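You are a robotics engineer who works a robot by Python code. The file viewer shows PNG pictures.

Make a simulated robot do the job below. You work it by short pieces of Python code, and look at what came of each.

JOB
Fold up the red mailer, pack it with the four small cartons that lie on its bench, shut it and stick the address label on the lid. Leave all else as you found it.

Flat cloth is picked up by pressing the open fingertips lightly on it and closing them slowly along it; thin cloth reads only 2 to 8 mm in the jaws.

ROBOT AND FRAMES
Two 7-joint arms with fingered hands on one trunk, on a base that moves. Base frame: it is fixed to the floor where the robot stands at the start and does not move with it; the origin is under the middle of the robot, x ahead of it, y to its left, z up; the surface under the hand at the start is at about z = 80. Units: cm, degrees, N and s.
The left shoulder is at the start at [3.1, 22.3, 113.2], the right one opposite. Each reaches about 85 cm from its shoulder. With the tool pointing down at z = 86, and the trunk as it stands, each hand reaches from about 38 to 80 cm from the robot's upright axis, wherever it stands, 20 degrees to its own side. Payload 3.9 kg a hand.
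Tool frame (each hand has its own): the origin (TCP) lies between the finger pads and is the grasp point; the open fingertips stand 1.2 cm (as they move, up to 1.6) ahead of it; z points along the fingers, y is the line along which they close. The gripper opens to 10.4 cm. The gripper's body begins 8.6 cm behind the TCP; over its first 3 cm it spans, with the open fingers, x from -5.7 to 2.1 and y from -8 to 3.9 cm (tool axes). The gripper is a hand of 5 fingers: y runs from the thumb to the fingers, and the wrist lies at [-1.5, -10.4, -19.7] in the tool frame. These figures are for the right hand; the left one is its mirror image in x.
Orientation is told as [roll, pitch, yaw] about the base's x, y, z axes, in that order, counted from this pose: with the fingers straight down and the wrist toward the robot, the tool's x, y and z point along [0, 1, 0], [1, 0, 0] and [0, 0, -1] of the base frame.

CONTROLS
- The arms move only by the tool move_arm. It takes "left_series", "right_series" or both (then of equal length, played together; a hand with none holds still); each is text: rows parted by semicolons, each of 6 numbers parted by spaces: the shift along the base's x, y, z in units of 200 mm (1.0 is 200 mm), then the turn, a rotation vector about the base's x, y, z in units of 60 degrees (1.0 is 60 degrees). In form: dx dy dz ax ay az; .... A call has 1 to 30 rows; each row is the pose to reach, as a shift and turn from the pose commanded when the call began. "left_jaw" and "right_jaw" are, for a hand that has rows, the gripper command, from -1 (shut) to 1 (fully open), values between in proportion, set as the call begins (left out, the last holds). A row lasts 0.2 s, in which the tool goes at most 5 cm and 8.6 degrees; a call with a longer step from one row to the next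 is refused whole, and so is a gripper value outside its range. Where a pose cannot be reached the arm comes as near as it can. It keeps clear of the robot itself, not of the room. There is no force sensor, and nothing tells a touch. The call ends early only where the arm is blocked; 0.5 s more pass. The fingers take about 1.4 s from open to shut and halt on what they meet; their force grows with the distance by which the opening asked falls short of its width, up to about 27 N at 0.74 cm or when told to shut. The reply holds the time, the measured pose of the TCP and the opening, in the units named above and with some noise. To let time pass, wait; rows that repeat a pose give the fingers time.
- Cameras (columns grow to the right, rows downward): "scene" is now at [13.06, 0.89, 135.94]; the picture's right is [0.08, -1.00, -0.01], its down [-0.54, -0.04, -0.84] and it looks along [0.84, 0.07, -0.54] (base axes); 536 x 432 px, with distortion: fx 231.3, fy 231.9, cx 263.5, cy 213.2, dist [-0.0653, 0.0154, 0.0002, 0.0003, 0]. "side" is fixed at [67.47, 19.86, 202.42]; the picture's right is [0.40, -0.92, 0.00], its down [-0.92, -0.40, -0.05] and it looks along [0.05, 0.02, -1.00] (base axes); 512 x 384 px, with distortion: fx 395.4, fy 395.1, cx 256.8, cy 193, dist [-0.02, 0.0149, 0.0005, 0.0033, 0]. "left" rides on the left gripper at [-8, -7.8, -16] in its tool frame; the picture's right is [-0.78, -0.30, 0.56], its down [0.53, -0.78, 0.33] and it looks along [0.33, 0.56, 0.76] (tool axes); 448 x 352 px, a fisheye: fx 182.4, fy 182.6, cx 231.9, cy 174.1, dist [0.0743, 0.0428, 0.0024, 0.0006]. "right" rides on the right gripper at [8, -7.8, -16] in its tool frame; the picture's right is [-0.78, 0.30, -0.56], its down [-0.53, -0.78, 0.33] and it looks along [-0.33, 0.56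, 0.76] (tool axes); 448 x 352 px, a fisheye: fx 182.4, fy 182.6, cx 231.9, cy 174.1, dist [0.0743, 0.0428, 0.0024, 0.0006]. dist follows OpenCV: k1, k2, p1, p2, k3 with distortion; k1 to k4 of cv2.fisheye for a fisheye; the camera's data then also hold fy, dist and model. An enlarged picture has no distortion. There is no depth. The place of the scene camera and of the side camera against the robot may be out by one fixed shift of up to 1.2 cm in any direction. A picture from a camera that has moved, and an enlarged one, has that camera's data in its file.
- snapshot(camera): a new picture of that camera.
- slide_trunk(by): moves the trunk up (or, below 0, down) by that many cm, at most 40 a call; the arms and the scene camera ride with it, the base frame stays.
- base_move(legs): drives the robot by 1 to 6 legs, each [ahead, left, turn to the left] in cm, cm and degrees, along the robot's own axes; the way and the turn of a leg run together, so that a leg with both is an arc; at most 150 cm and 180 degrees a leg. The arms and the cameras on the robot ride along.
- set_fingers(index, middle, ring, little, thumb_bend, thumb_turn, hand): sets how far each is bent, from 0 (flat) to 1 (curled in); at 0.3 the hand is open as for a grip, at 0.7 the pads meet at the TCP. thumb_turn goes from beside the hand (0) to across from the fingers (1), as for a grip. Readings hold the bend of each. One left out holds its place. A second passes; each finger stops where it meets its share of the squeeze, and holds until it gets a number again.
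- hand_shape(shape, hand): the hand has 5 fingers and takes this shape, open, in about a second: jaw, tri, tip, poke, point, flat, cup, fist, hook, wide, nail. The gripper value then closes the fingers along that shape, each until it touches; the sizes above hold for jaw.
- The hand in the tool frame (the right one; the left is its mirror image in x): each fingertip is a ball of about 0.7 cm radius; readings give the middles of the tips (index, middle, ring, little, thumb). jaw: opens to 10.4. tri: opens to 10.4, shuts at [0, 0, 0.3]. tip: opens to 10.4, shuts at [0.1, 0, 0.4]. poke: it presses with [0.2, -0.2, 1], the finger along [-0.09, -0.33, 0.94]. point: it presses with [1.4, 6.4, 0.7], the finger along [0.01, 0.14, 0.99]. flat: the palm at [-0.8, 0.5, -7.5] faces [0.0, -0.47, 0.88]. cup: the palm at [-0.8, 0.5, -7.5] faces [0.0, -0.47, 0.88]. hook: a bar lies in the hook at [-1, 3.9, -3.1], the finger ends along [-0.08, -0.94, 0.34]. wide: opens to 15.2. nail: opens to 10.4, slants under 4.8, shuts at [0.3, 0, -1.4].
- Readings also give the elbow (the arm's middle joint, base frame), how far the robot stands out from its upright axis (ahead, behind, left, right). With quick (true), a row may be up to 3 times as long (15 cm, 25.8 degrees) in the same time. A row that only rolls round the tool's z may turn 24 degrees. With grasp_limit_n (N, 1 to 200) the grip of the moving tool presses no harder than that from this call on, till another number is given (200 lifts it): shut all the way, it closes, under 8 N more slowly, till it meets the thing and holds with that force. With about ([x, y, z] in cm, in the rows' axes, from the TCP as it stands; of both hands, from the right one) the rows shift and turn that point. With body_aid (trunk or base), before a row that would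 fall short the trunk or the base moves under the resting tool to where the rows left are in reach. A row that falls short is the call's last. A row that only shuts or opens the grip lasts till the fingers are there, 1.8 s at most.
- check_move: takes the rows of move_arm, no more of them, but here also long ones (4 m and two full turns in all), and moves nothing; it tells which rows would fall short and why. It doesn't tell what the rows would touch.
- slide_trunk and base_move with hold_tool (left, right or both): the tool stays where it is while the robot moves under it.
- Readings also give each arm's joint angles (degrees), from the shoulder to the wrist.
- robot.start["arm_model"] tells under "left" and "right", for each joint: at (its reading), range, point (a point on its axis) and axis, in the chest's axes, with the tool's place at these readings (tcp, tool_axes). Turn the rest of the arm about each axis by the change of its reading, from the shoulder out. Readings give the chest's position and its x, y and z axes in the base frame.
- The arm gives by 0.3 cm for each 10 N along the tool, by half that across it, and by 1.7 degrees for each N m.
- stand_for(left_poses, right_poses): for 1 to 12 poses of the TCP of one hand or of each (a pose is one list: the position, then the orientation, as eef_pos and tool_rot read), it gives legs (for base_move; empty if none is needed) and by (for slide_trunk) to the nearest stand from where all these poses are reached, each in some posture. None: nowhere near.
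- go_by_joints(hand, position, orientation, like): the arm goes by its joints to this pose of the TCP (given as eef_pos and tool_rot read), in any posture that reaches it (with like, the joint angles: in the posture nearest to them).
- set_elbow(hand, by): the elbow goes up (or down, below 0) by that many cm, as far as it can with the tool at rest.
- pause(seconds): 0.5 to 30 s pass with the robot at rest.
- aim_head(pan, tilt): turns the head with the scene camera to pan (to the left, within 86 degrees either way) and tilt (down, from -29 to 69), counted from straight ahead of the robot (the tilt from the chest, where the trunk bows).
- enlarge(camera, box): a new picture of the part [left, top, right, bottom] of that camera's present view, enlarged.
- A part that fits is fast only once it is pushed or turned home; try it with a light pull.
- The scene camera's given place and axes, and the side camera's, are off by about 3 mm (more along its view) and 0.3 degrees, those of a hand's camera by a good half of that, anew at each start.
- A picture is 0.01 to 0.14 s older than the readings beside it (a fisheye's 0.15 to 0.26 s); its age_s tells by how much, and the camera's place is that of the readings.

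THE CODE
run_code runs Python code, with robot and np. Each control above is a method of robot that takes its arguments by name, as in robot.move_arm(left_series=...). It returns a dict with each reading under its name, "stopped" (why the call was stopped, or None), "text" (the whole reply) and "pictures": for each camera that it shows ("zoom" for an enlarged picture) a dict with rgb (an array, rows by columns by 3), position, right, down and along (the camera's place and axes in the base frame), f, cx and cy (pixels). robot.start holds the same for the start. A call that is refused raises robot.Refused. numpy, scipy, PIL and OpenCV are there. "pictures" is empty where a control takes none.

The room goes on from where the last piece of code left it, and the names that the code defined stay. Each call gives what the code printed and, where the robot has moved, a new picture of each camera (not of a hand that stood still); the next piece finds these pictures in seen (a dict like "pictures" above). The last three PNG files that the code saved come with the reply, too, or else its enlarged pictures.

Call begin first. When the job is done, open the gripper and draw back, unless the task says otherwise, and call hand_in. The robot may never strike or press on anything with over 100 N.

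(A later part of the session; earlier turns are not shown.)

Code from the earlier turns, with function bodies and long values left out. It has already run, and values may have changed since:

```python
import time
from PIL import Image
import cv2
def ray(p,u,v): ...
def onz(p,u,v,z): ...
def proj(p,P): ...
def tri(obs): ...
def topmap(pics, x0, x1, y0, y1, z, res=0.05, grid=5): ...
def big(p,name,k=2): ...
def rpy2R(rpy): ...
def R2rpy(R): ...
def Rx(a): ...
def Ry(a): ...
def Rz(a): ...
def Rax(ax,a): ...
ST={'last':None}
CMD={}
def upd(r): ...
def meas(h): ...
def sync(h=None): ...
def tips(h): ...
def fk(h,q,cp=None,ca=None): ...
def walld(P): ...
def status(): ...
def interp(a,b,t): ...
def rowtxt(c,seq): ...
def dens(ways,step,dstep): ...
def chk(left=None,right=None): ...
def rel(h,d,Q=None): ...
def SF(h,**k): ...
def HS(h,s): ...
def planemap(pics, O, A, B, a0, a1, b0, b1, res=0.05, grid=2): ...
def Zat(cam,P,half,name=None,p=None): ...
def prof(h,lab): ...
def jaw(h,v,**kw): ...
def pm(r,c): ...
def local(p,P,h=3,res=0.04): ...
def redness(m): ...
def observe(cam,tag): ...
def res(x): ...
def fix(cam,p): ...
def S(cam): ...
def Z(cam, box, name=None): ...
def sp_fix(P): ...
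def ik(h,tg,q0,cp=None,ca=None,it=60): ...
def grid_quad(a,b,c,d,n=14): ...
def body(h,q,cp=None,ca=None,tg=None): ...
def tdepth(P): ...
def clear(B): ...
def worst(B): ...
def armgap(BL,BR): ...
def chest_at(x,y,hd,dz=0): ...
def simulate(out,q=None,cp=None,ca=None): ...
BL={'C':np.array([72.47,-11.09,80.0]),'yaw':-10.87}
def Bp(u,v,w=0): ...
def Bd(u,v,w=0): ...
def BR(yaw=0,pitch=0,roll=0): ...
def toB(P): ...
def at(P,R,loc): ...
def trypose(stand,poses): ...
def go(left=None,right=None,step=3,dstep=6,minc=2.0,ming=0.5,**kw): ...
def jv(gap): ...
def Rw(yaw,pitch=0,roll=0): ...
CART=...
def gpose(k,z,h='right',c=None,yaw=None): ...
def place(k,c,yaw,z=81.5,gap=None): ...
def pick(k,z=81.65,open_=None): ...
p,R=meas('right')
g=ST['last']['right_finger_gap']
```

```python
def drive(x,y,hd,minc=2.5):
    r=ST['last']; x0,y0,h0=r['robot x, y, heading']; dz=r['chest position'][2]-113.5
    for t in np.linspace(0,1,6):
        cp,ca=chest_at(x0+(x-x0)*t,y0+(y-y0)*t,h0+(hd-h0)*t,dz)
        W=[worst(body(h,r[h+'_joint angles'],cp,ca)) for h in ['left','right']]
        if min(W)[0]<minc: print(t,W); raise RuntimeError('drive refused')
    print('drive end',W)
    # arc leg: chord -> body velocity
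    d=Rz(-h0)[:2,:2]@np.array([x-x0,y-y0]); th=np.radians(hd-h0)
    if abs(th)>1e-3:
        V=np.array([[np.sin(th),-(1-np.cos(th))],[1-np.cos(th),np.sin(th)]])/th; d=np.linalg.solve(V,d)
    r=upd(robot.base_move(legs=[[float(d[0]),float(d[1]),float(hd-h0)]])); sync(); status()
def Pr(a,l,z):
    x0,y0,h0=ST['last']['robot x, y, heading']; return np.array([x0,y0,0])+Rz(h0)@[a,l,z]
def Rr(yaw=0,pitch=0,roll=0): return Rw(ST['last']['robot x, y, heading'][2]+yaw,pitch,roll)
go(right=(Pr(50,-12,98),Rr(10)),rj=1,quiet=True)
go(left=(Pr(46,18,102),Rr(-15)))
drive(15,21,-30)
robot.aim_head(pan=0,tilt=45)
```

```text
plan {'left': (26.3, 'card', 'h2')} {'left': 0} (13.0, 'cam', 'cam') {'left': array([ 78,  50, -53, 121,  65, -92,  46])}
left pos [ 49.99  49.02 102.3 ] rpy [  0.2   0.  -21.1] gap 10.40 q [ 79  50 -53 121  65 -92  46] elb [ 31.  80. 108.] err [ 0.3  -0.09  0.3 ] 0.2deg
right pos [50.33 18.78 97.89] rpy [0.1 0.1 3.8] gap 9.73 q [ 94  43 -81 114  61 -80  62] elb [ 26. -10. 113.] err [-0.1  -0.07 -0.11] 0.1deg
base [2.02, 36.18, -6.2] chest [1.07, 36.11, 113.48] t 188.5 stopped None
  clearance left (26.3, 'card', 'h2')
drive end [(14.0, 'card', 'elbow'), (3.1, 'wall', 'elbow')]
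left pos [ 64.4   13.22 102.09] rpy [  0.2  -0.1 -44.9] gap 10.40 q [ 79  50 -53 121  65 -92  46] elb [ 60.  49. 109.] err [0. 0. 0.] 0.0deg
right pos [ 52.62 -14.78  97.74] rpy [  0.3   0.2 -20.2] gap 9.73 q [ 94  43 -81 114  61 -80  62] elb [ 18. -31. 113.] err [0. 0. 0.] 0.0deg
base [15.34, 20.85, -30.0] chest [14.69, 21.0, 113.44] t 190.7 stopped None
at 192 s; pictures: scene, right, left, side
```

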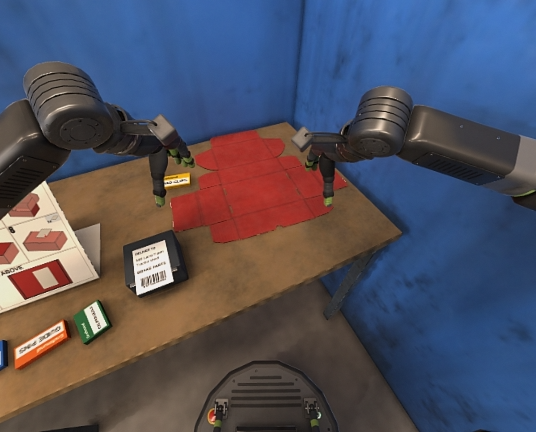

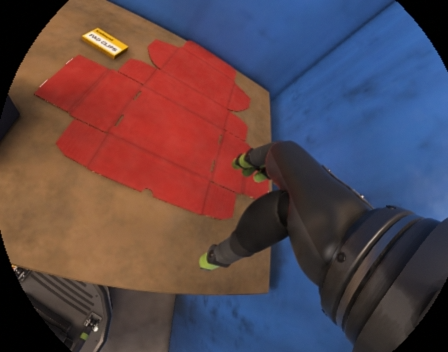

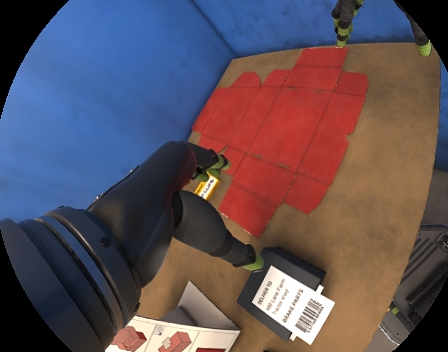

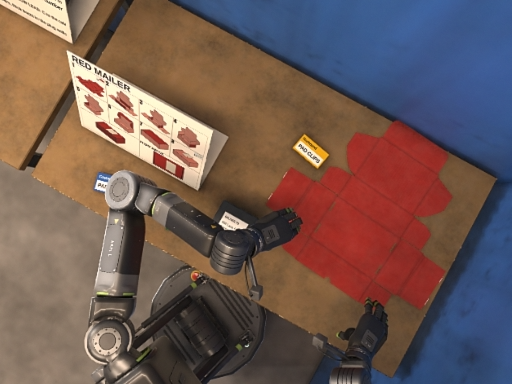

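```python
r=upd(robot.set_elbow(hand='right',by=-8)); status()
ANG=dict(F=0,B=0,eFL=0,eFR=0,eBL=0,eBR=0,sL=0,sR=0,mL=0,mR=0,iL=0,iR=0,lid=0,dL=0,dR=0,tuck=0)
W0=0.15
def hinge(T,p,ax,a):
    Q=Rax(ax,a); p=np.array([p[0],p[1],W0]); H=np.eye(4); H[:3,:3]=Q; H[:3,3]=p-Q@p; return T@H
def frames(A=None):
    A=dict(ANG,**(A or {})); I=np.eye(4); T={'base':I}
    T['F']=hinge(I,(0,-7.65),(-1,0,0),A['F']); T['B']=hinge(I,(0,7.65),(1,0,0),A['B'])
    T['lid']=hinge(T['B'],(0,15.75),(1,0,0),A['lid']); T['tuck']=hinge(T['lid'],(0,30.65),(1,0,0),A['tuck'])
    for n,s in (('L',-1),('R',1)):
        ax=(0,-s,0)
        T['eF'+n]=hinge(T['F'],(s*11.5,0),ax,A['eF'+n]); T['eB'+n]=hinge(T['B'],(s*11.5,0),ax,A['eB'+n])
        T['s'+n]=hinge(I,(s*11.8,0),ax,A['s'+n]); T['m'+n]=hinge(T['s'+n],(s*20,0),ax,A['m'+n]); T['i'+n]=hinge(T['m'+n],(s*20.65,0),ax,A['i'+n])
        T['d'+n]=hinge(T['lid'],(s*10.75,0),ax,A['d'+n])
    return T
def rect(u0,u1,v0,v1): return [(u0,v0),(u1,v0),(u1,v1),(u0,v1)]
POLY={'base':rect(-11.8,11.8,-7.65,7.65),'F':[(-11.5,-7.65),(11.5,-7.65),(11.5,-15.75),(1,-15.75),(0.7,-15.05),(0,-14.75),(-0.7,-15.05),(-1,-15.75),(-11.5,-15.75)],'B':rect(-11.5,11.5,7.65,15.75),'lid':rect(-10.75,10.75,15.75,30.65),
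 'tuck':[(-10.2,30.65),(10.2,30.65),(10.2,36.2),(9.6,37.55),(8.2,38.15),(-8.2,38.15),(-9.6,37.55),(-10.2,36.2)]}
for n,s in (('L',-1),('R',1)):
    ear=[(11.5,8),(18.4,8),(18.7,8.3),(18.7,13.95),(16.2,15.15),(11.5,15.5)]
    POLY['eF'+n]=[(s*u,-v) for u,v in ear]; POLY['eB'+n]=[(s*u,v) for u,v in ear]
    POLY['s'+n]=rect(s*11.8,s*20,-7.85,7.85); POLY['m'+n]=rect(s*20,s*20.65,-7.3,7.3)
    POLY['i'+n]=[(s*u,v) for u,v in [(20.65,-7.3),(28.5,-7.1),(28.5,-5.4),(28.8,-5.3),(28.8,-2.8),(28.5,-2.7),(28.5,2.7),(28.8,2.8),(28.8,5.3),(28.5,5.4),(28.5,7.1),(20.65,7.3)]]
    POLY['d'+n]=[(s*u,v) for u,v in [(10.75,16.0),(12,16.3),(14,17.5),(16,19.6),(17.9,22.3),(17.9,27.5),(10.75,29.95)]]
SLOTS=[rect(s*10.95,s*11.4,t*2.45,t*5.6) for s in(-1,1) for t in(-1,1)]
def PB(name,u,v,w=W0,A=None): return (frames(A)[name]@[u,v,w,1])[:3]
def PW(name,u,v,w=W0,A=None): return Bp(*PB(name,u,v,w,A))
def outline(A=None):
    T=frames(A); out={}
    for k,P in POLY.items(): out[k]=np.array([Bp(*(T[k]@[u,v,W0,1])[:3]) for u,v in P])
    for i,P in enumerate(SLOTS): out['slot%d'%i]=np.array([Bp(u,v,0.3) for u,v in P])
    return out
def overlay(p,A=None,k=2,only=None,tipsof=()):
    h,w=p['rgb'].shape[:2]; im=cv2.resize(np.ascontiguousarray(p['rgb']),(w*k,h*k),interpolation=cv2.INTER_CUBIC)
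    for n,P in outline(A).items():
        if only and n not in only: continue
        PP=np.vstack([np.linspace(P[i],P[(i+1)%len(P)],4) for i in range(len(P))])
        uv=(proj(p,PP)+0.5)*k-0.5
        cv2.polylines(im,[np.round(uv*16).astype(np.int32)],True,(0,255,255),1,cv2.LINE_AA,4)
    for hh in tipsof:
        for t in (proj(p,tips(hh))+0.5)*k-0.5: cv2.circle(im,(int(t[0]),int(t[1])),2,(255,255,0),-1)
    return im
def save(im,name): Image.fromarray(im).save(name)
def touch(h,z0,z1,dz=0.1,thr=0.12):
    p,R=CMD[h]
    go(**{h:([p[0],p[1],z0],R)},step=1.5,quiet=True); t0=np.array(ST['last'][h+'_fingertips'])
    for z in np.arange(z0-dz,z1-1e-6,-dz):
        go(**{h:([p[0],p[1],z],R)},step=1,quiet=True)
        t=np.array(ST['last'][h+'_fingertips']); print('%.2f'%z,'err %.2f'%(meas(h)[0][2]-z),'tipz',tips(h)[:,2],'defl',np.linalg.norm(t-t0,axis=1))
go(left=([62,22,102],Rw(-45)),quiet=True)
go(right=(Bp(0,-2,8),BR(0)),rj=1)
touch('right',81.9,81.0,0.15)
save(overlay(Zat('side',Bp(0,8),33)),'a.png')
```

```text
left pos [ 64.48  13.18 102.15] rpy [  0.2  -0.1 -44.9] gap 10.40 q [ 79  50 -53 121  65 -92  46] elb [ 60.  49. 108.] err [ 0.08 -0.04  0.06] 0.0deg
right pos [ 52.48 -14.69  97.91] rpy [  0.3   0.2 -20.2] gap 9.73 q [ 75  37 -57 114  52 -94  53] elb [ 20. -29. 105.] err [-0.14  0.09  0.17] 0.0deg
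base [15.35, 20.84, -30.0] chest [14.56, 21.23, 113.59] t 195.4 stopped None
plan {'right': (6.1, 'wall', 'elbow')} {'right': 0} (18.0, 'h2', 'cam') {'right': array([ 75,  11, -66,  68,  45, -69,  34])}
left pos [ 61.81  21.9  101.88] rpy [  0.2  -0.1 -44.9] gap 10.40 q [ 73  69 -46 133  74 -86  44] elb [ 55.  58. 110.] err [-0.19 -0.1  -0.12] 0.2deg
right pos [ 70.49 -10.87  88.15] rpy [ -0.3   0.1 -10.6] gap 9.73 q [ 74  11 -65  69  44 -70  33] elb [ 31. -19. 103.] err [-0.02 -0.16  0.15] 0.4deg
base [15.35, 20.84, -30.0] chest [14.58, 21.27, 113.59] t 199.2 stopped None
  clearance right (13.4, 'table', 'h2')
81.75 err 0.05 tipz [81.49 81.33 81.76 83.7  81.75] defl [0. 0. 0. 0. 0.]
81.60 err 0.05 tipz [81.36 81.21 81.64 83.59 81.58] defl [0. 0. 0. 0. 0.]
81.45 err 0.20 tipz [81.35 81.2  81.63 83.57 81.59] defl [0. 0. 0. 0. 0.]
81.30 err 0.31 tipz [81.32 81.17 81.6  83.54 81.54] defl [0. 0. 0. 0. 0.]
81.15 err 0.35 tipz [81.22 81.07 81.5  83.44 81.42] defl [0. 0. 0. 0. 0.]
81.00 err 0.47 tipz [81.22 81.07 81.49 83.43 81.36] defl [0. 0. 0. 0. 0.]
at 206 s; pictures: scene, right, left, side, a.png
```

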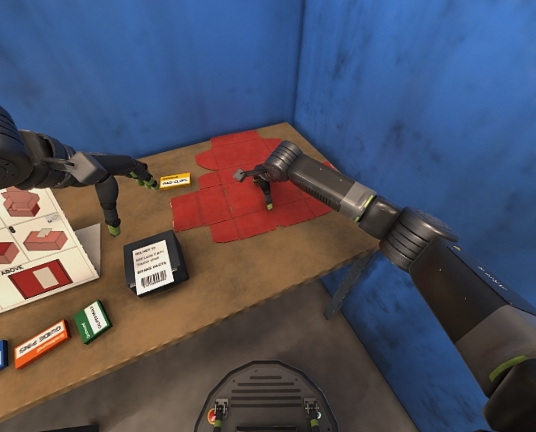

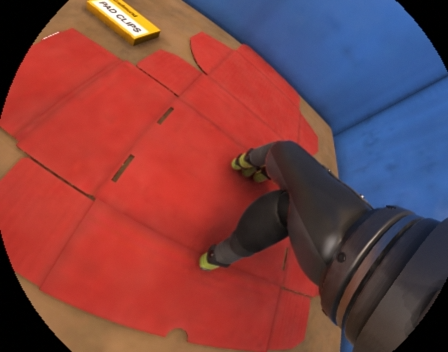

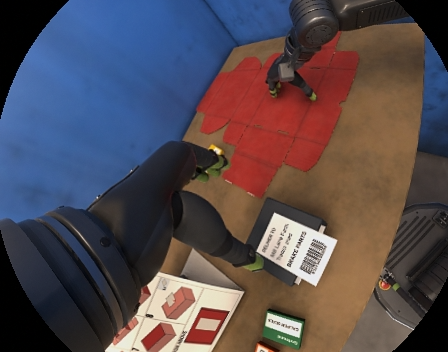

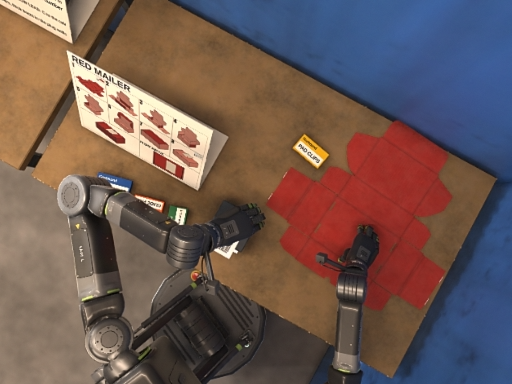

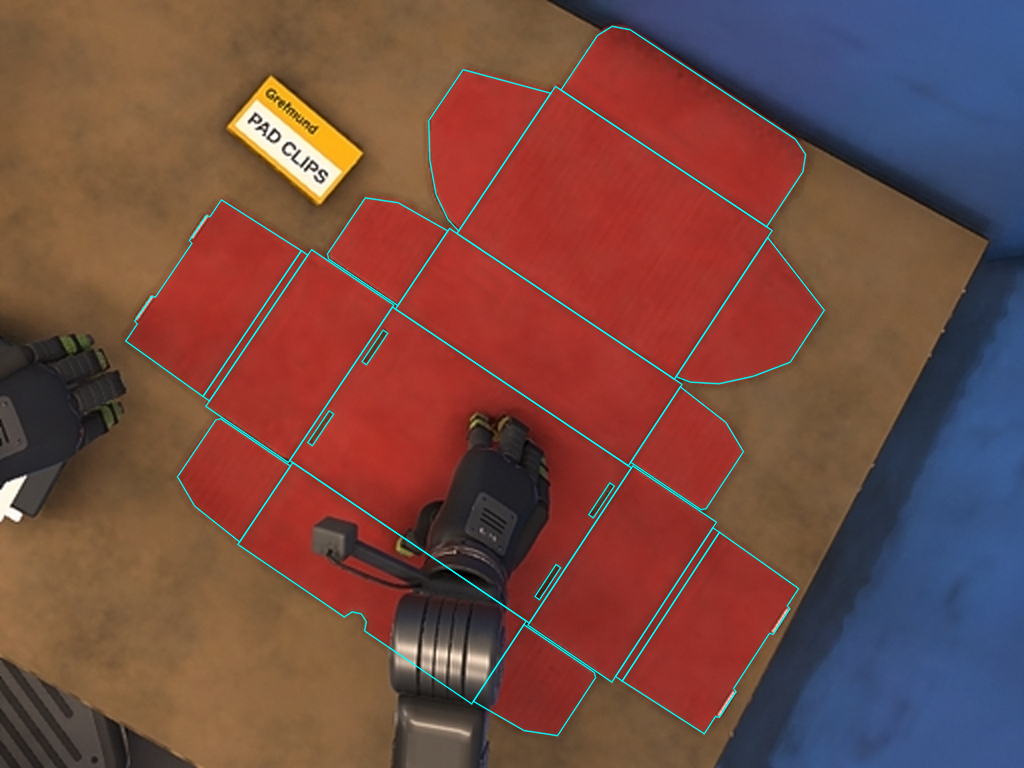

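```python
def dragto(h,C1,yaw1,n=8,step=1.2):
    C0=BL['C'].copy(); y0=BL['yaw']; p0,Rh=CMD[h]; C1=np.array([C1[0],C1[1],80.]); ws=[]
    for t in np.linspace(0,1,n+1)[1:]:
        Q=Rz((yaw1-y0)*t); ws.append((C0+(C1-C0)*t+Q@(p0-C0),Q@Rh))
    go(**{h:ws},step=step,dstep=3)
    BL['C']=C1; BL['yaw']=yaw1
go(right=(Bp(0,-2,1.25),BR(0,-1.3)),step=1,quiet=True); print(tips('right')[:,2],meas('right')[0]-CMD['right'][0])
dragto('right',[69.5,-10.3],-17.2,n=4)
save(overlay(Zat('side',Bp(0,8),33)),'a.png')
```

```text
[81.25 81.13 81.52 83.46 81.26] [-0.04  0.05  0.19]
plan {'right': (6.5, 'table', 'h2')} {'right': 0} (19.2, 'h2', 'cam') {'right': array([ 66,  14, -68,  76,  33, -69,  47])}
left pos [ 61.77  21.92 101.91] rpy [  0.2  -0.1 -44.9] gap 10.40 q [ 73  69 -46 133  74 -87  44] elb [ 55.  58. 110.] err [-0.23 -0.08 -0.09] 0.2deg
right pos [67.64 -9.51 81.34] rpy [  0.1  -1.3 -17.2] gap 9.72 q [ 66  14 -68  77  32 -69  47] elb [ 29. -20.  98.] err [0.05 0.2  0.09] 0.1deg
base [15.34, 20.84, -30.0] chest [14.51, 21.24, 113.32] t 210.4 stopped None
  clearance right (6.4, 'table', 'h2')
at 211 s; pictures: scene, right, side, a.png
```

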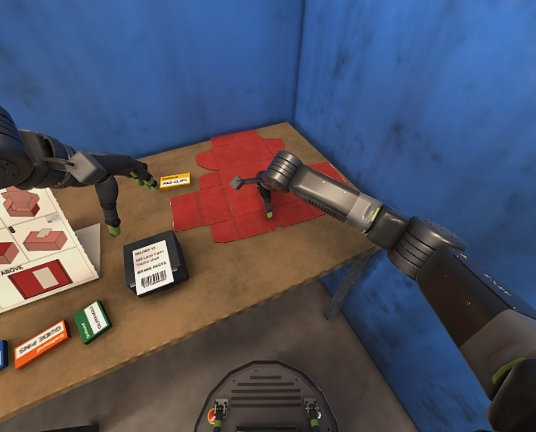

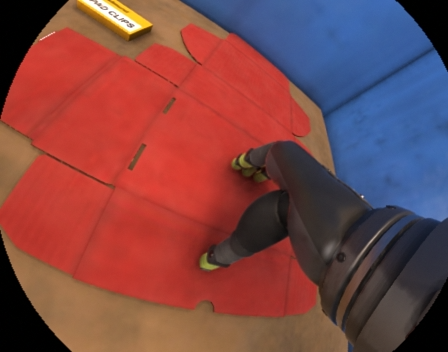

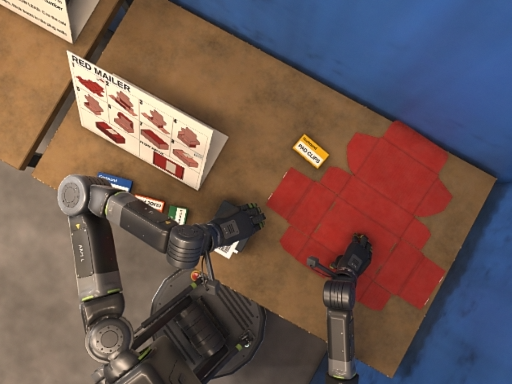

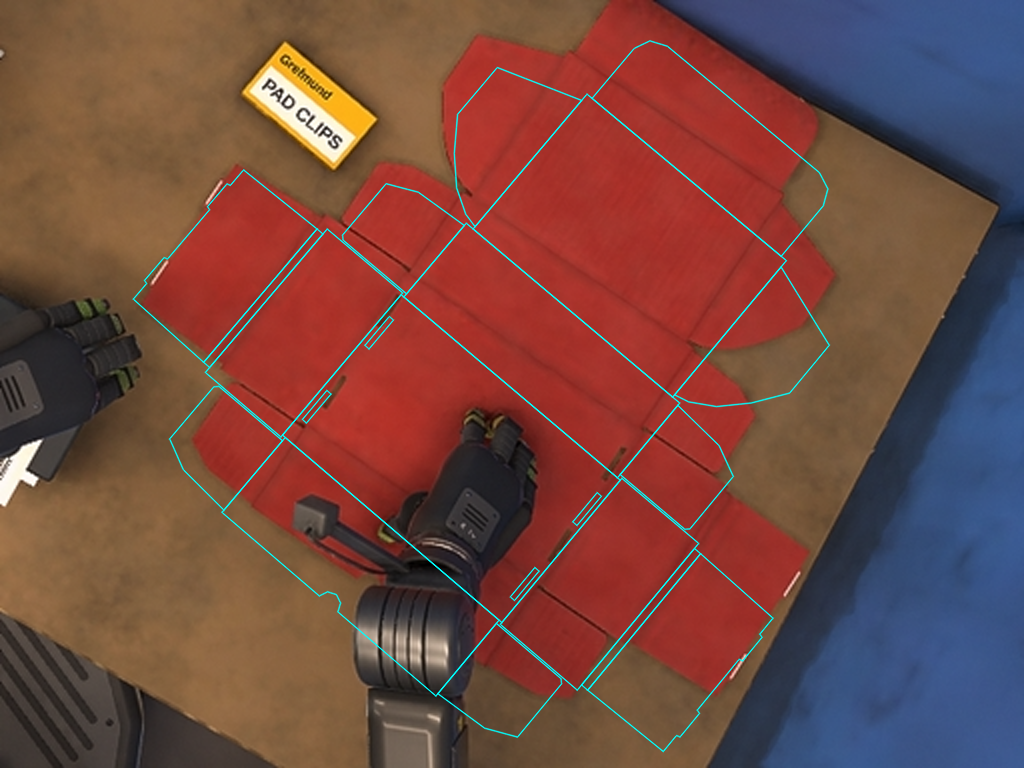

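```python
from scipy.optimize import minimize
def masks(p):
    m=p['rgb'].astype(np.float32); s=m.sum(-1)+20
    rr=(m[...,0]-m[...,1])/s
    red=(rr>0.2)&(np.abs(m[...,1]-m[...,2])/s<0.075)
    tab=(~red)&(m[...,0]>m[...,1])&(m[...,1]>m[...,2])&((m[...,0]-m[...,2])/s>0.12)
    blue=(m[...,2]-m[...,0])/s>0.15
    return red,tab|blue
def render(p,A=None,k=2):
    h,w=p['rgb'].shape[:2]; im=np.zeros((h*k,w*k),np.uint8)
    O=outline(A)
    for n,P in O.items():
        if n.startswith('slot'): continue
        uv=(proj(p,P)+0.5)*k-0.5
        cv2.fillPoly(im,[np.round(uv*16).astype(np.int32)],255,cv2.LINE_8,4)
    return cv2.resize(im,(w,h),interpolation=cv2.INTER_AREA).astype(np.float32)/255
def fit(pics,angs=(),pose=True,show=True,sc=1.0):
    M=[masks(p) for p in pics]; C0=BL['C'].copy(); y0=BL['yaw']; A0=dict(ANG)
    def setx(x):
        i=0
        if pose: BL['C']=C0+[x[0],x[1],0]; BL['yaw']=y0+x[2]*3; i=3
        for j,a in enumerate(angs): ANG[a]=A0[a]+x[i+j]*8
    def cost(x):
        setx(x); c=0
        for p,(red,bg) in zip(pics,M):
            im=render(p); c+=((1-im)*red).sum()+(im*bg).sum()
        return c
    n=(3 if pose else 0)+len(angs); x=np.zeros(n); c0=cost(x)
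    for s in (1.0*sc,0.25):
        r=minimize(cost,x,method='Nelder-Mead',options=dict(initial_simplex=np.vstack([x,x+np.eye(n)*s]),xatol=0.02,fatol=2,maxfev=150*n)); x=r.x
    setx(x)
    if show: print('fit',BL['C'][:2],'yaw %.2f'%BL['yaw'],{a:round(ANG[a],1) for a in angs},'cost %d->%d'%(c0,r.fun))
BL['C']=np.array([72.47,-11.09,80.0]); BL['yaw']=-10.87
t=time.time(); fit([Zat('side',Bp(0,8),33)]); print(time.time()-t)
go(right=rel('right',[0,0,-0.45]),step=1,quiet=True); print(tips('right')[:,2],meas('right')[0]-CMD['right'][0])
go(right=rel('right',[-1.5,0.4,0]),step=0.5); print(tips('right')[:,2],ST['last']['right_fingertips'])
z=Zat('side',Bp(0,8),33); fit([z]); save(overlay(z),'a.png')
```

```text
fit [ 72.54 -11.06] yaw -10.99 {} cost 1833->1617
9.99474024772644
[81.01 80.94 81.27 83.21 80.96] [0.11 0.2  0.37]
plan {'right': (6.0, 'table', 'h2')} {'right': 0} (19.3, 'h2', 'cam') {'right': array([ 64,  16, -68,  81,  32, -70,  49])}
left pos [ 61.77  21.92 101.89] rpy [  0.2  -0.1 -44.9] gap 10.40 q [ 73  69 -46 133  74 -86  44] elb [ 55.  58. 110.] err [-0.23 -0.08 -0.11] 0.2deg
right pos [66.21 -9.07 81.23] rpy [  0.   -1.5 -17.2] gap 9.73 q [ 65  16 -69  81  32 -70  49] elb [ 28. -21.  98.] err [0.12 0.24 0.43] 0.2deg
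base [15.35, 20.84, -30.0] chest [14.55, 21.17, 113.59] t 217.8 stopped None
  clearance right (6.5, 'table', 'h2')
[81.07 81.05 81.33 83.27 80.88] [[0.64, 5.77, 0.31], [-1.07, 5.98, 0.34], [-2.84, 5.87, 0.05], [-4.25, 5.74, -1.89], [-0.03, -5.91, 0.2]]
fit [ 72.44 -11.07] yaw -10.94 {} cost 1832->1569
at 218 s; pictures: scene, right, side, a.png
```

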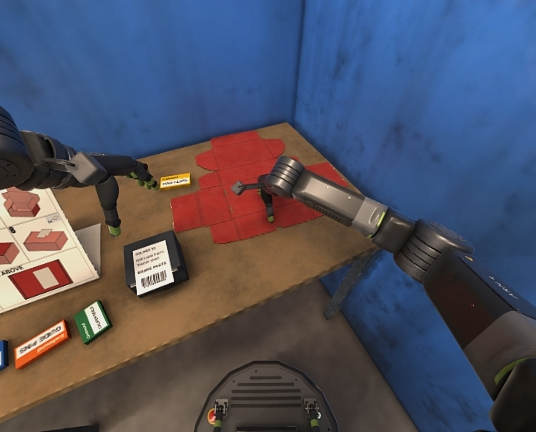

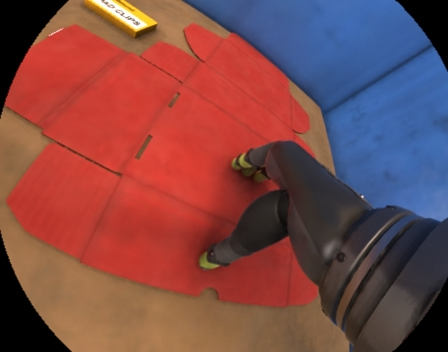

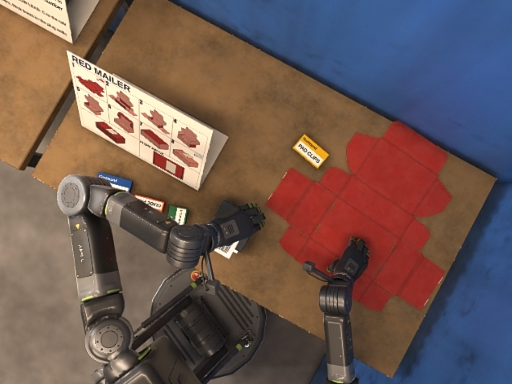

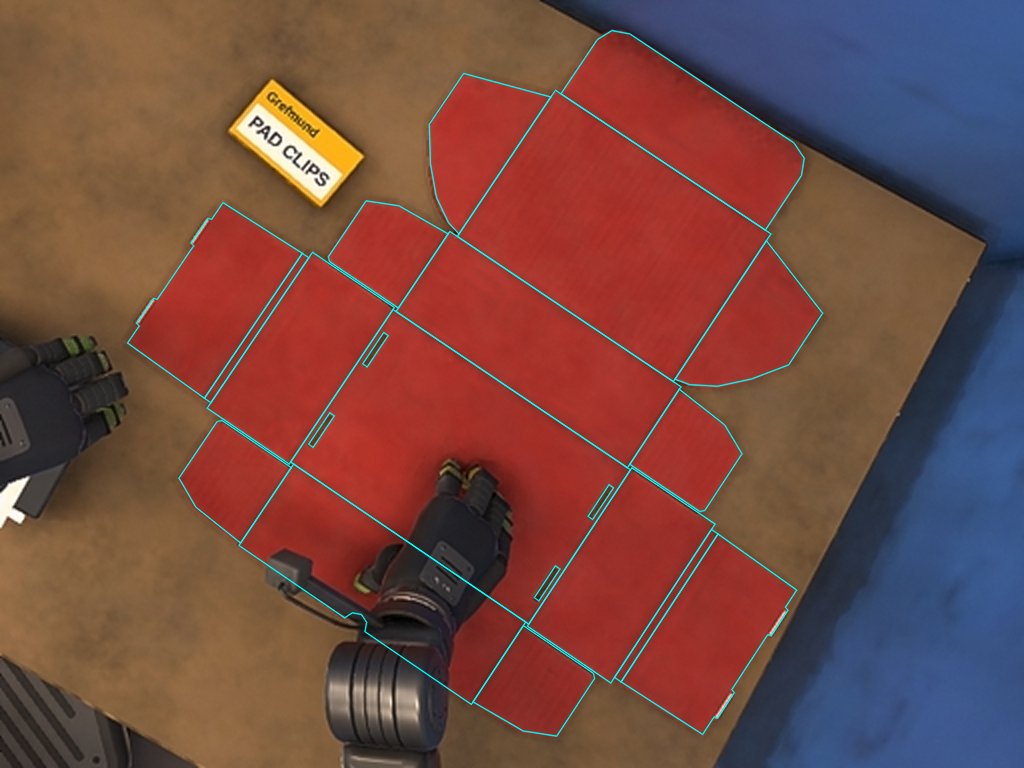

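```python
BL['C']=np.array([72.47,-11.08,80.0]); BL['yaw']=-10.92
go(right=rel('right',[0,0,7]),quiet=True)
r=SF('right',index=0.07,middle=0.03,ring=0.07,little=0,thumb_turn=0,thumb_bend=0.3); r=SF('right',index=0.07,middle=0.03,ring=0.07,little=0,thumb_turn=0,thumb_bend=0.3)
T=np.array(r['right_fingertips']); print(T)
R=BR(0,-8); print((T@R.T)[:,2])
loc=T[:3].mean(0)
go(right=at(Bp(2,0,4),R,loc),quiet=True); print(tips('right')[:,2])
zc=CMD['right'][0][2]-4
touch('right',zc+1.6,zc+0.55,0.2)
Zat('scene',Bp(2,-2,3),12,'a.png')
```

```text
[[ 0.69  5.62  0.36]
 [-1.14  9.26 -0.95]
 [-3.07  8.87 -1.65]
 [-4.92  6.25 -2.25]
 [ 3.07 -6.03 -0.22]]
[ 0.43  2.23  2.87  3.1  -0.62]
[82.61 84.73 85.02 85.63 81.87]
79.56 err 0.71 tipz [80.66 83.3  83.07 84.81 81.  ] defl [0.1  0.12 0.   0.16 0.96]
79.36 err 0.78 tipz [80.63 83.37 83.13 84.86 81.06] defl [0.1  0.12 0.   0.16 1.87]
79.16 err 0.94 tipz [80.62 83.4  83.16 84.88 81.87] defl [0.06 0.13 0.   0.16 3.3 ]
78.96 err 0.99 tipz [80.57 83.25 83.   84.72 83.31] defl [0.31 0.13 0.   0.16 5.4 ]
STOPPED None
left pos [ 61.67  22.08 102.03] rpy [  0.2  -0.3 -44.9] gap 10.40 q [ 73  69 -46 133  74 -87  44] elb [ 55.  58. 110.] err [-0.33  0.08  0.03] 0.4deg
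right pos [ 64.8  -10.36  79.99] rpy [  0.4 -10.2 -10.7] gap 13.45 q [ 60  23 -69  89  25 -59  48] elb [ 24. -23.  96.] err [0.08 0.07 1.23] 2.3deg
base [15.34, 20.84, -30.0] chest [14.5, 21.28, 113.48] t 227.6 stopped None
Traceback (most recent call last):
  File "code33", line 10, in <module>
    touch('right',zc+1.6,zc+0.55,0.2)
    ~~~~~^^^^^^^^^^^^^^^^^^^^^^^^^^^^
  File "code30", line 49, in touch
    go(**{h:([p[0],p[1],z],R)},step=1,quiet=True)
    ~~^^^^^^^^^^^^^^^^^^^^^^^^^^^^^^^^^^^^^^^^^^^
  File "code22", line 12, in go
    r=_go(left=left,right=right,step=step,dstep=dstep,**kw)
  File "code10", line 41, in go
    raise RuntimeError('move stopped')
RuntimeError: move stopped
at 228 s; pictures: scene, right, side
```

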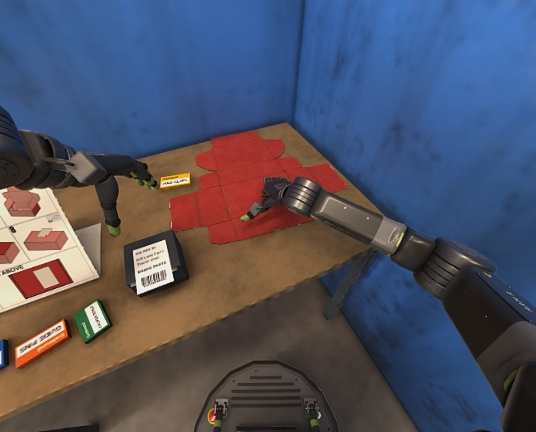

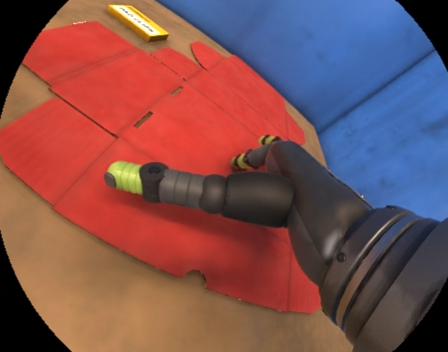

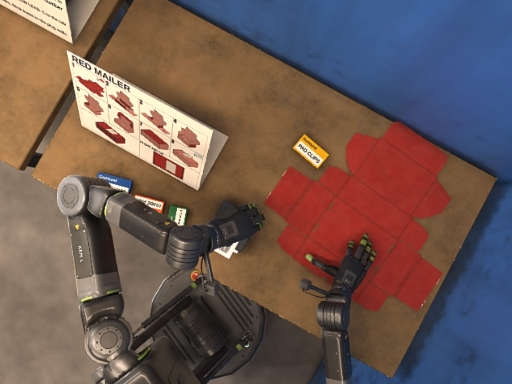

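```python
go(right=rel('right',[0,0,7]),quiet=True)
def fingers(h,n=4,**k):
    names=['index','middle','ring','little','thumb_bend','thumb_turn']
    th={a:k[a] for a in k if a.startswith('thumb')}; fg={a:k[a] for a in k if not a.startswith('thumb')}
    for part in (th,fg):
        if not part: continue
        prev=None
        for i in range(n):
            r=SF(h,**part); T=np.array(r[h+'_fingertips'])
            if prev is not None and np.abs(T-prev).max()<0.15: break
            prev=T
    print(h,'bend',r[h+'_bend'],'tips',r[h+'_fingertips']); return T
def touch(h,dmax,dz=0.12,thr=0.25,dthr=0.35,d=(0,0,-1)):
    d=np.array(d,float); d/=np.linalg.norm(d)
    t0=np.array(ST['last'][h+'_fingertips']); e0=np.clip((CMD[h][0]-meas(h)[0])@d,-0.12,0.12)
    for i in range(int(round(dmax/dz))):
        go(**{h:rel(h,d*dz)},step=1,quiet=True)
        e=(CMD[h][0]-meas(h)[0])@d-e0; df=np.linalg.norm(np.array(ST['last'][h+'_fingertips'])-t0,axis=1)
        print('  cmd z %.2f err %.2f'%(CMD[h][0][2],e),'tipz',tips(h)[:,2],'defl',df)
        if e>thr or df.max()>dthr: return True
    return False
T=fingers('right',index=0.07,middle=0.05,ring=0.05,little=0,thumb_turn=0,thumb_bend=0.3)
status()
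z=Zat('side',Bp(0,8),33); fit([z]); save(overlay(z),'a.png')
```

```text
right bend [0.27, 0.05, 0.06, 0.0, 0.34, 0.02] tips [[0.88, 6.33, 0.02], [-1.15, 9.91, -1.28], [-3.19, 9.09, -1.82], [-5.3, 7.51, -3.58], [10.72, -2.78, -7.98]]
left pos [ 61.82  21.84 101.9 ] rpy [  0.2  -0.2 -44.9] gap 10.40 q [ 73  69 -46 133  74 -87  44] elb [ 55.  58. 110.] err [-0.18 -0.16 -0.1 ] 0.3deg
right pos [ 64.66 -10.18  85.86] rpy [  0.   -7.9 -10.8] gap 14.29 q [ 66  23 -67  93  33 -68  46] elb [ 25. -24.  99.] err [-0.14  0.18 -1.13] 2.3deg
base [15.35, 20.84, -30.0] chest [14.51, 21.21, 113.39] t 235.0 stopped None
fit [ 72.19 -10.51] yaw -12.05 {} cost 3846->1609
at 235 s; pictures: scene, right, side, a.png
```

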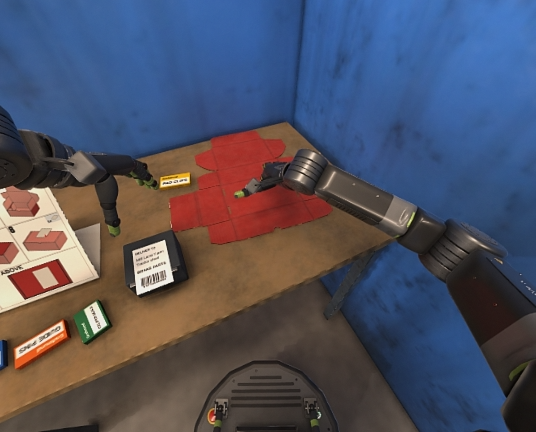

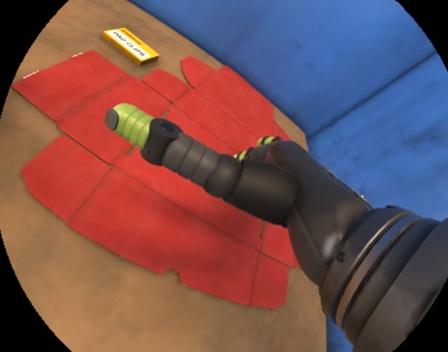

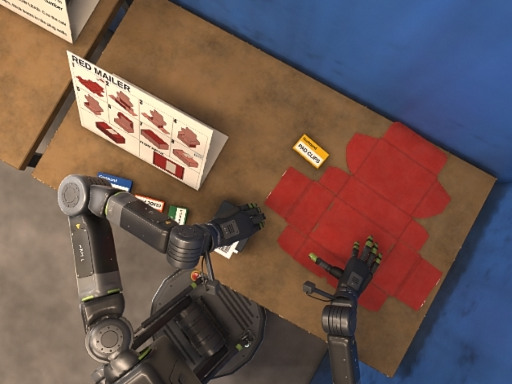

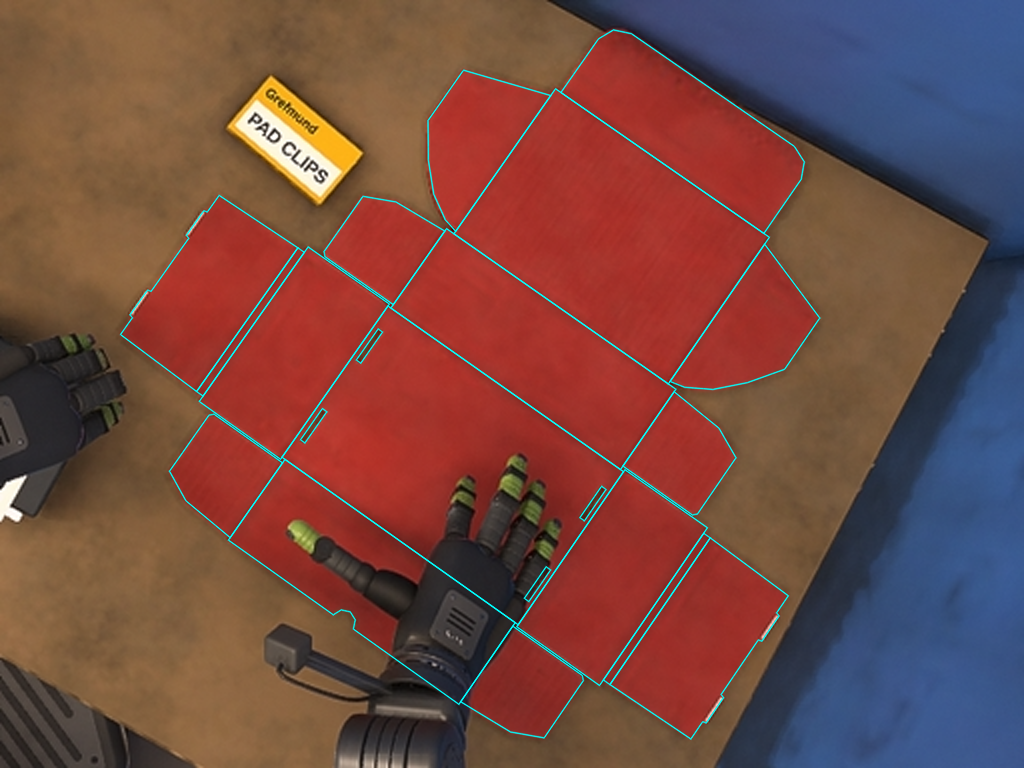

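```python
def _go(left=None,right=None,step=3,dstep=6,lj=None,rj=None,quiet=False,maxerr=1.2,**kw):
    ways={}
    if left is not None: ways['left']=left if isinstance(left,list) else [left]
    if right is not None: ways['right']=right if isinstance(right,list) else [right]
    out=dens(ways,step,dstep); hs=list(out); n=len(out[hs[0]])
    for i in range(0,n,30):
        a=dict(kw)
        for h in hs: a[h+'_series']=rowtxt(CMD[h],out[h][i:i+30])
        if lj is not None and i==0: a['left_jaw']=lj
        if rj is not None and i==0: a['right_jaw']=rj
        r=upd(robot.move_arm(**a))
        for h in hs: CMD[h]=out[h][i:i+30][-1]
        extra=[l for l in r['text'].split('\n') if ':' not in l or l.split(':')[0] not in r]
        if extra: print('NOTE',extra)
        if r['stopped'] is not None:
            print('STOPPED',r['stopped']); status()
            for h in hs: sync(h)
            raise RuntimeError('move stopped')
        if any(np.linalg.norm(meas(h)[0]-CMD[h][0])>maxerr for h in hs):
            status(); raise RuntimeError('large error')
    if not quiet: status()
    return r
sync('right')
go(right=rel('right',[0,0,2]),quiet=True)
r=HS('right','flat'); print(r['right_bend'],r['right_fingertips'])
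T=fingers('right',thumb_turn=0,thumb_bend=0.3)
T=fingers('right',index=0.05,middle=0.05,ring=0.05)
```

```text
[0.02, 0.0, 0.0, 0.0, 0.32, 0.04] [[1.15, 9.41, -2.1], [-1.14, 10.58, -1.87], [-3.29, 9.76, -2.46], [-5.55, 7.62, -3.63], [4.26, 5.55, -4.74]]
right bend [0.0, 0.0, 0.0, 0.0, 0.34, 0.02] tips [[1.13, 9.66, -2.4], [-1.14, 10.58, -1.87], [-3.29, 9.76, -2.46], [-5.55, 7.62, -3.63], [10.77, -2.8, -8.05]]
right bend [0.01, 0.05, 0.04, 0.0, 0.34, 0.02] tips [[1.06, 9.38, -2.18], [-1.1, 10.03, -1.3], [-3.27, 9.32, -1.93], [-5.55, 7.62, -3.63], [10.82, -2.96, -8.07]]
at 247 s; pictures: scene, right, side
```

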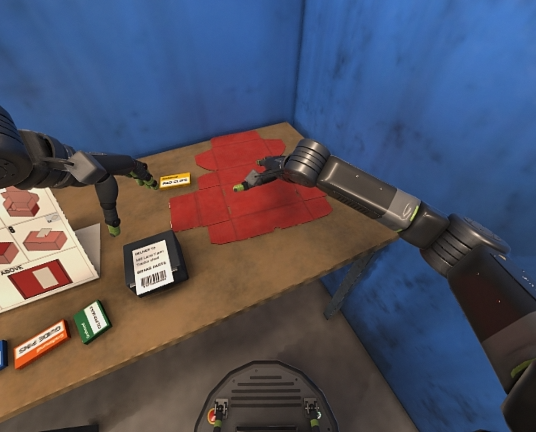

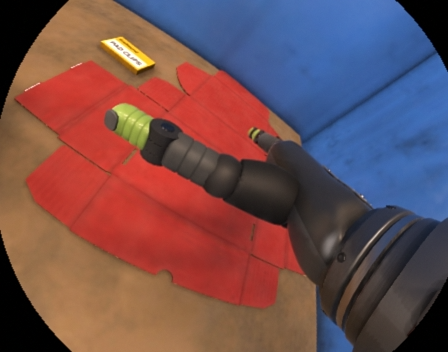

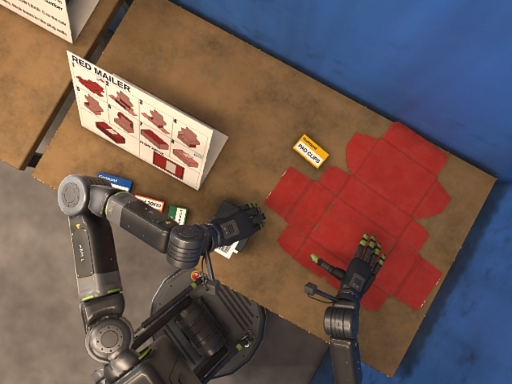

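```python
T=fingers('right',index=0.12,ring=0.12)
R=BR(0,-12); print((T@R.T)[:,2])
loc=T[1]
go(right=at(Bp(0,3,3.0),R,loc),quiet=True); tz=tips('right')[:,2]; print(tz)
go(right=rel('right',[0,0,81.5-tz.min()]),step=1,quiet=True)
touch('right',1.4,dz=0.15,thr=0.22,dthr=0.5)
go(right=rel('right',[-2,0.5,0]),step=0.5); print(tips('right')[:,2],ST['last']['right_fingertips'])
z=Zat('side',Bp(0,8),33); fit([z]); save(overlay(z),'a.png')
Zat('left',meas('right')[0]+[4,0,2],12,'b.png')
```

```text
right bend [0.13, 0.05, 0.12, 0.0, 0.34, 0.02] tips [[0.88, 8.18, -1.09], [-1.1, 10.03, -1.3], [-3.04, 8.42, -1.17], [-5.55, 7.62, -3.63], [10.82, -2.96, -8.07]]
[2.77 3.36 2.9  5.13 7.28]
[82.28 83.08 82.62 84.87 86.92]
  cmd z 78.71 err 0.07 tipz [81.42 82.29 81.83 84.08 86.13] defl [0.07 0.   0.   0.   0.  ]
  cmd z 78.56 err 0.04 tipz [81.28 82.13 81.67 83.91 85.94] defl [0.11 0.   0.   0.   0.  ]
  cmd z 78.41 err -0.03 tipz [81.19 81.88 81.42 83.67 85.73] defl [0.25 0.   0.   0.   0.  ]
  cmd z 78.26 err 0.03 tipz [81.27 81.79 81.33 83.58 85.64] defl [0.44 0.   0.   0.   0.  ]
  clearance right (3.4, 'table', 'h2')
  cmd z 78.11 err -0.04 tipz [81.05 81.57 81.11 83.36 85.42] defl [0.44 0.   0.   0.   0.  ]
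  clearance right (3.3, 'table', 'h2')
  cmd z 77.96 err 0.10 tipz [81.04 81.56 81.1  83.35 85.41] defl [0.44 0.   0.   0.   0.  ]
  clearance right (3.1, 'table', 'h2')
  cmd z 77.81 err 0.04 tipz [80.88 81.41 80.95 83.18 85.17] defl [0.44 0.   0.   0.   0.  ]
  clearance right (3.1, 'table', 'h2')
  cmd z 77.66 err 0.20 tipz [80.97 81.46 80.98 83.22 85.16] defl [0.54 0.   0.   0.   0.  ]
plan {'right': (2.9, 'table', 'h2')} {'right': 0} (22.1, 'h2', 'cam') {'right': array([ 56,  21, -71,  91,  17, -60,  54])}
left pos [ 61.8   21.84 101.91] rpy [  0.2  -0.2 -44.9] gap 10.40 q [ 73  69 -46 133  74 -87  44] elb [ 55.  58. 109.] err [-0.2  -0.16 -0.09] 0.3deg
right pos [64.12 -7.7  77.78] rpy [ -0.4 -12.6 -12.1] gap 15.06 q [ 56  21 -71  91  16 -60  55] elb [ 23. -21.  94.] err [ 0.09 -0.13  0.12] 0.7deg
base [15.35, 20.84, -30.0] chest [14.64, 21.17, 113.48] t 260.3 stopped None
  clearance right (2.9, 'table', 'h2')
[81.02 81.24 80.81 83.02 84.94] [[0.91, 8.61, -1.4], [-1.1, 10.03, -1.3], [-3.0, 8.47, -1.19], [-5.55, 7.62, -3.63], [10.82, -2.96, -8.07]]
fit [ 72.16 -10.44] yaw -12.05 {} cost 1737->1642
at 260 s; pictures: scene, right, side, a.png, b.png
```

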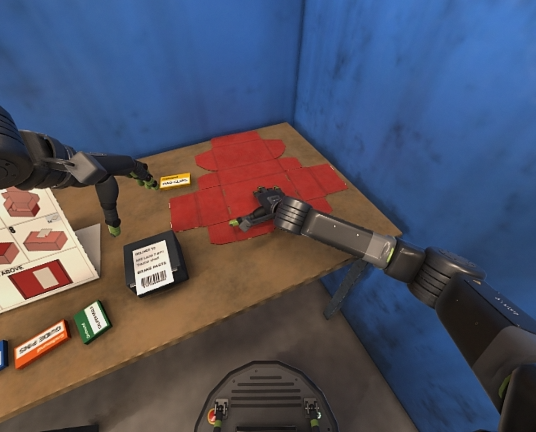

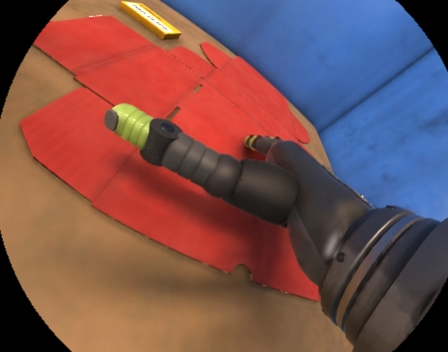

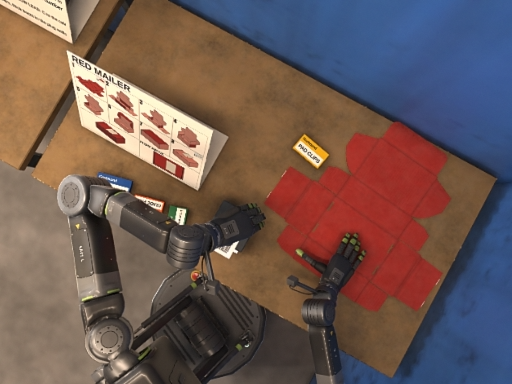

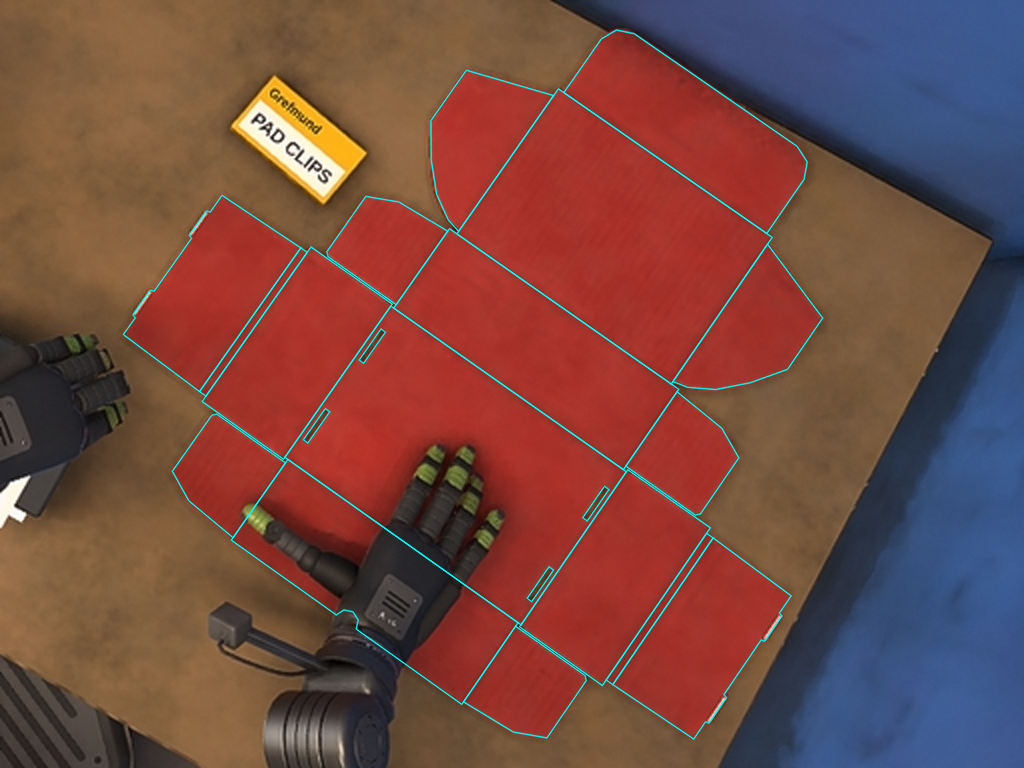

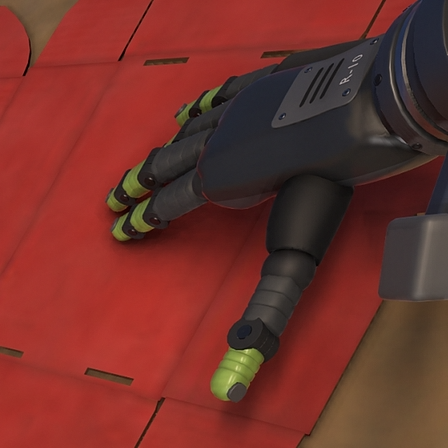

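```python
BL['C']=np.array([72.16,-10.46,80.0]); BL['yaw']=-12.05
go(right=rel('right',[0,0,8]),quiet=True)
go(right=(Bp(5,-15,9),BR(0,0)),quiet=True)
HS('right','nail'); jaw('right',-0.15,grasp_limit_n=200); r=jaw('right',-0.15); print(r['right_fingertips'],r['right_finger_gap'])
HS('left','poke'); r=upd(robot.pause(seconds=1)); print(r['left_fingertips'])
go(left=(Bp(-14,-4,12),BR(-50,-10)))
p,R=meas('right')
z=Zat('left',p+R@[0,0,-2],6,'a.png')
m=planemap([z],p+R@[0.1,0,0],R[:,1],-R[:,2],-7.5,7.5,-1,8,res=0.02,grid=1)
for t in ST['last']['right_fingertips']: cv2.circle(m,(int((t[1]+7.5)/0.02),int((8+t[2])/0.02)),3,(255,0,0),-1)
save(m,'b.png'); print((z['position']-p)@R)
```

```text
[[0.06, 2.99, -1.41], [-0.8, -0.52, -4.65], [-2.44, -0.7, -5.53], [-3.68, -0.84, -6.21], [0.07, -2.93, -1.48]] 4.41
[[-0.26, 0.04, 0.36], [0.9, -0.41, -4.65], [2.48, -0.65, -5.52], [3.81, -0.87, -6.19], [-0.59, -0.29, -4.15]]
plan {'left': (10.8, 'card', 'fa0')} {'left': 0} (9.3, 'cam', 'cam') {'left': array([ 66,  43, -57, 102,  57, -61,  20])}
left pos [70.89  4.   92.1 ] rpy [  0.3 -10.  -61.9] gap 0.00 q [ 66  43 -58 102  56 -61  21] elb [ 59.  45. 102.] err [-0.28 -0.07  0.1 ] 0.4deg
right pos [ 56.47 -12.34  88.86] rpy [  0.   -0.1 -12.2] gap 4.41 q [ 67  33 -64 107  44 -80  46] elb [ 21. -27. 101.] err [ 0.02 -0.12 -0.14] 0.2deg
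base [15.35, 20.84, -30.0] chest [14.58, 21.09, 113.63] t 271.2 stopped None
  clearance left (11.1, 'card', 'fa0')
[ 21.7   -2.14 -17.68]
at 271 s; pictures: scene, right, left, side, a.png, b.png
```

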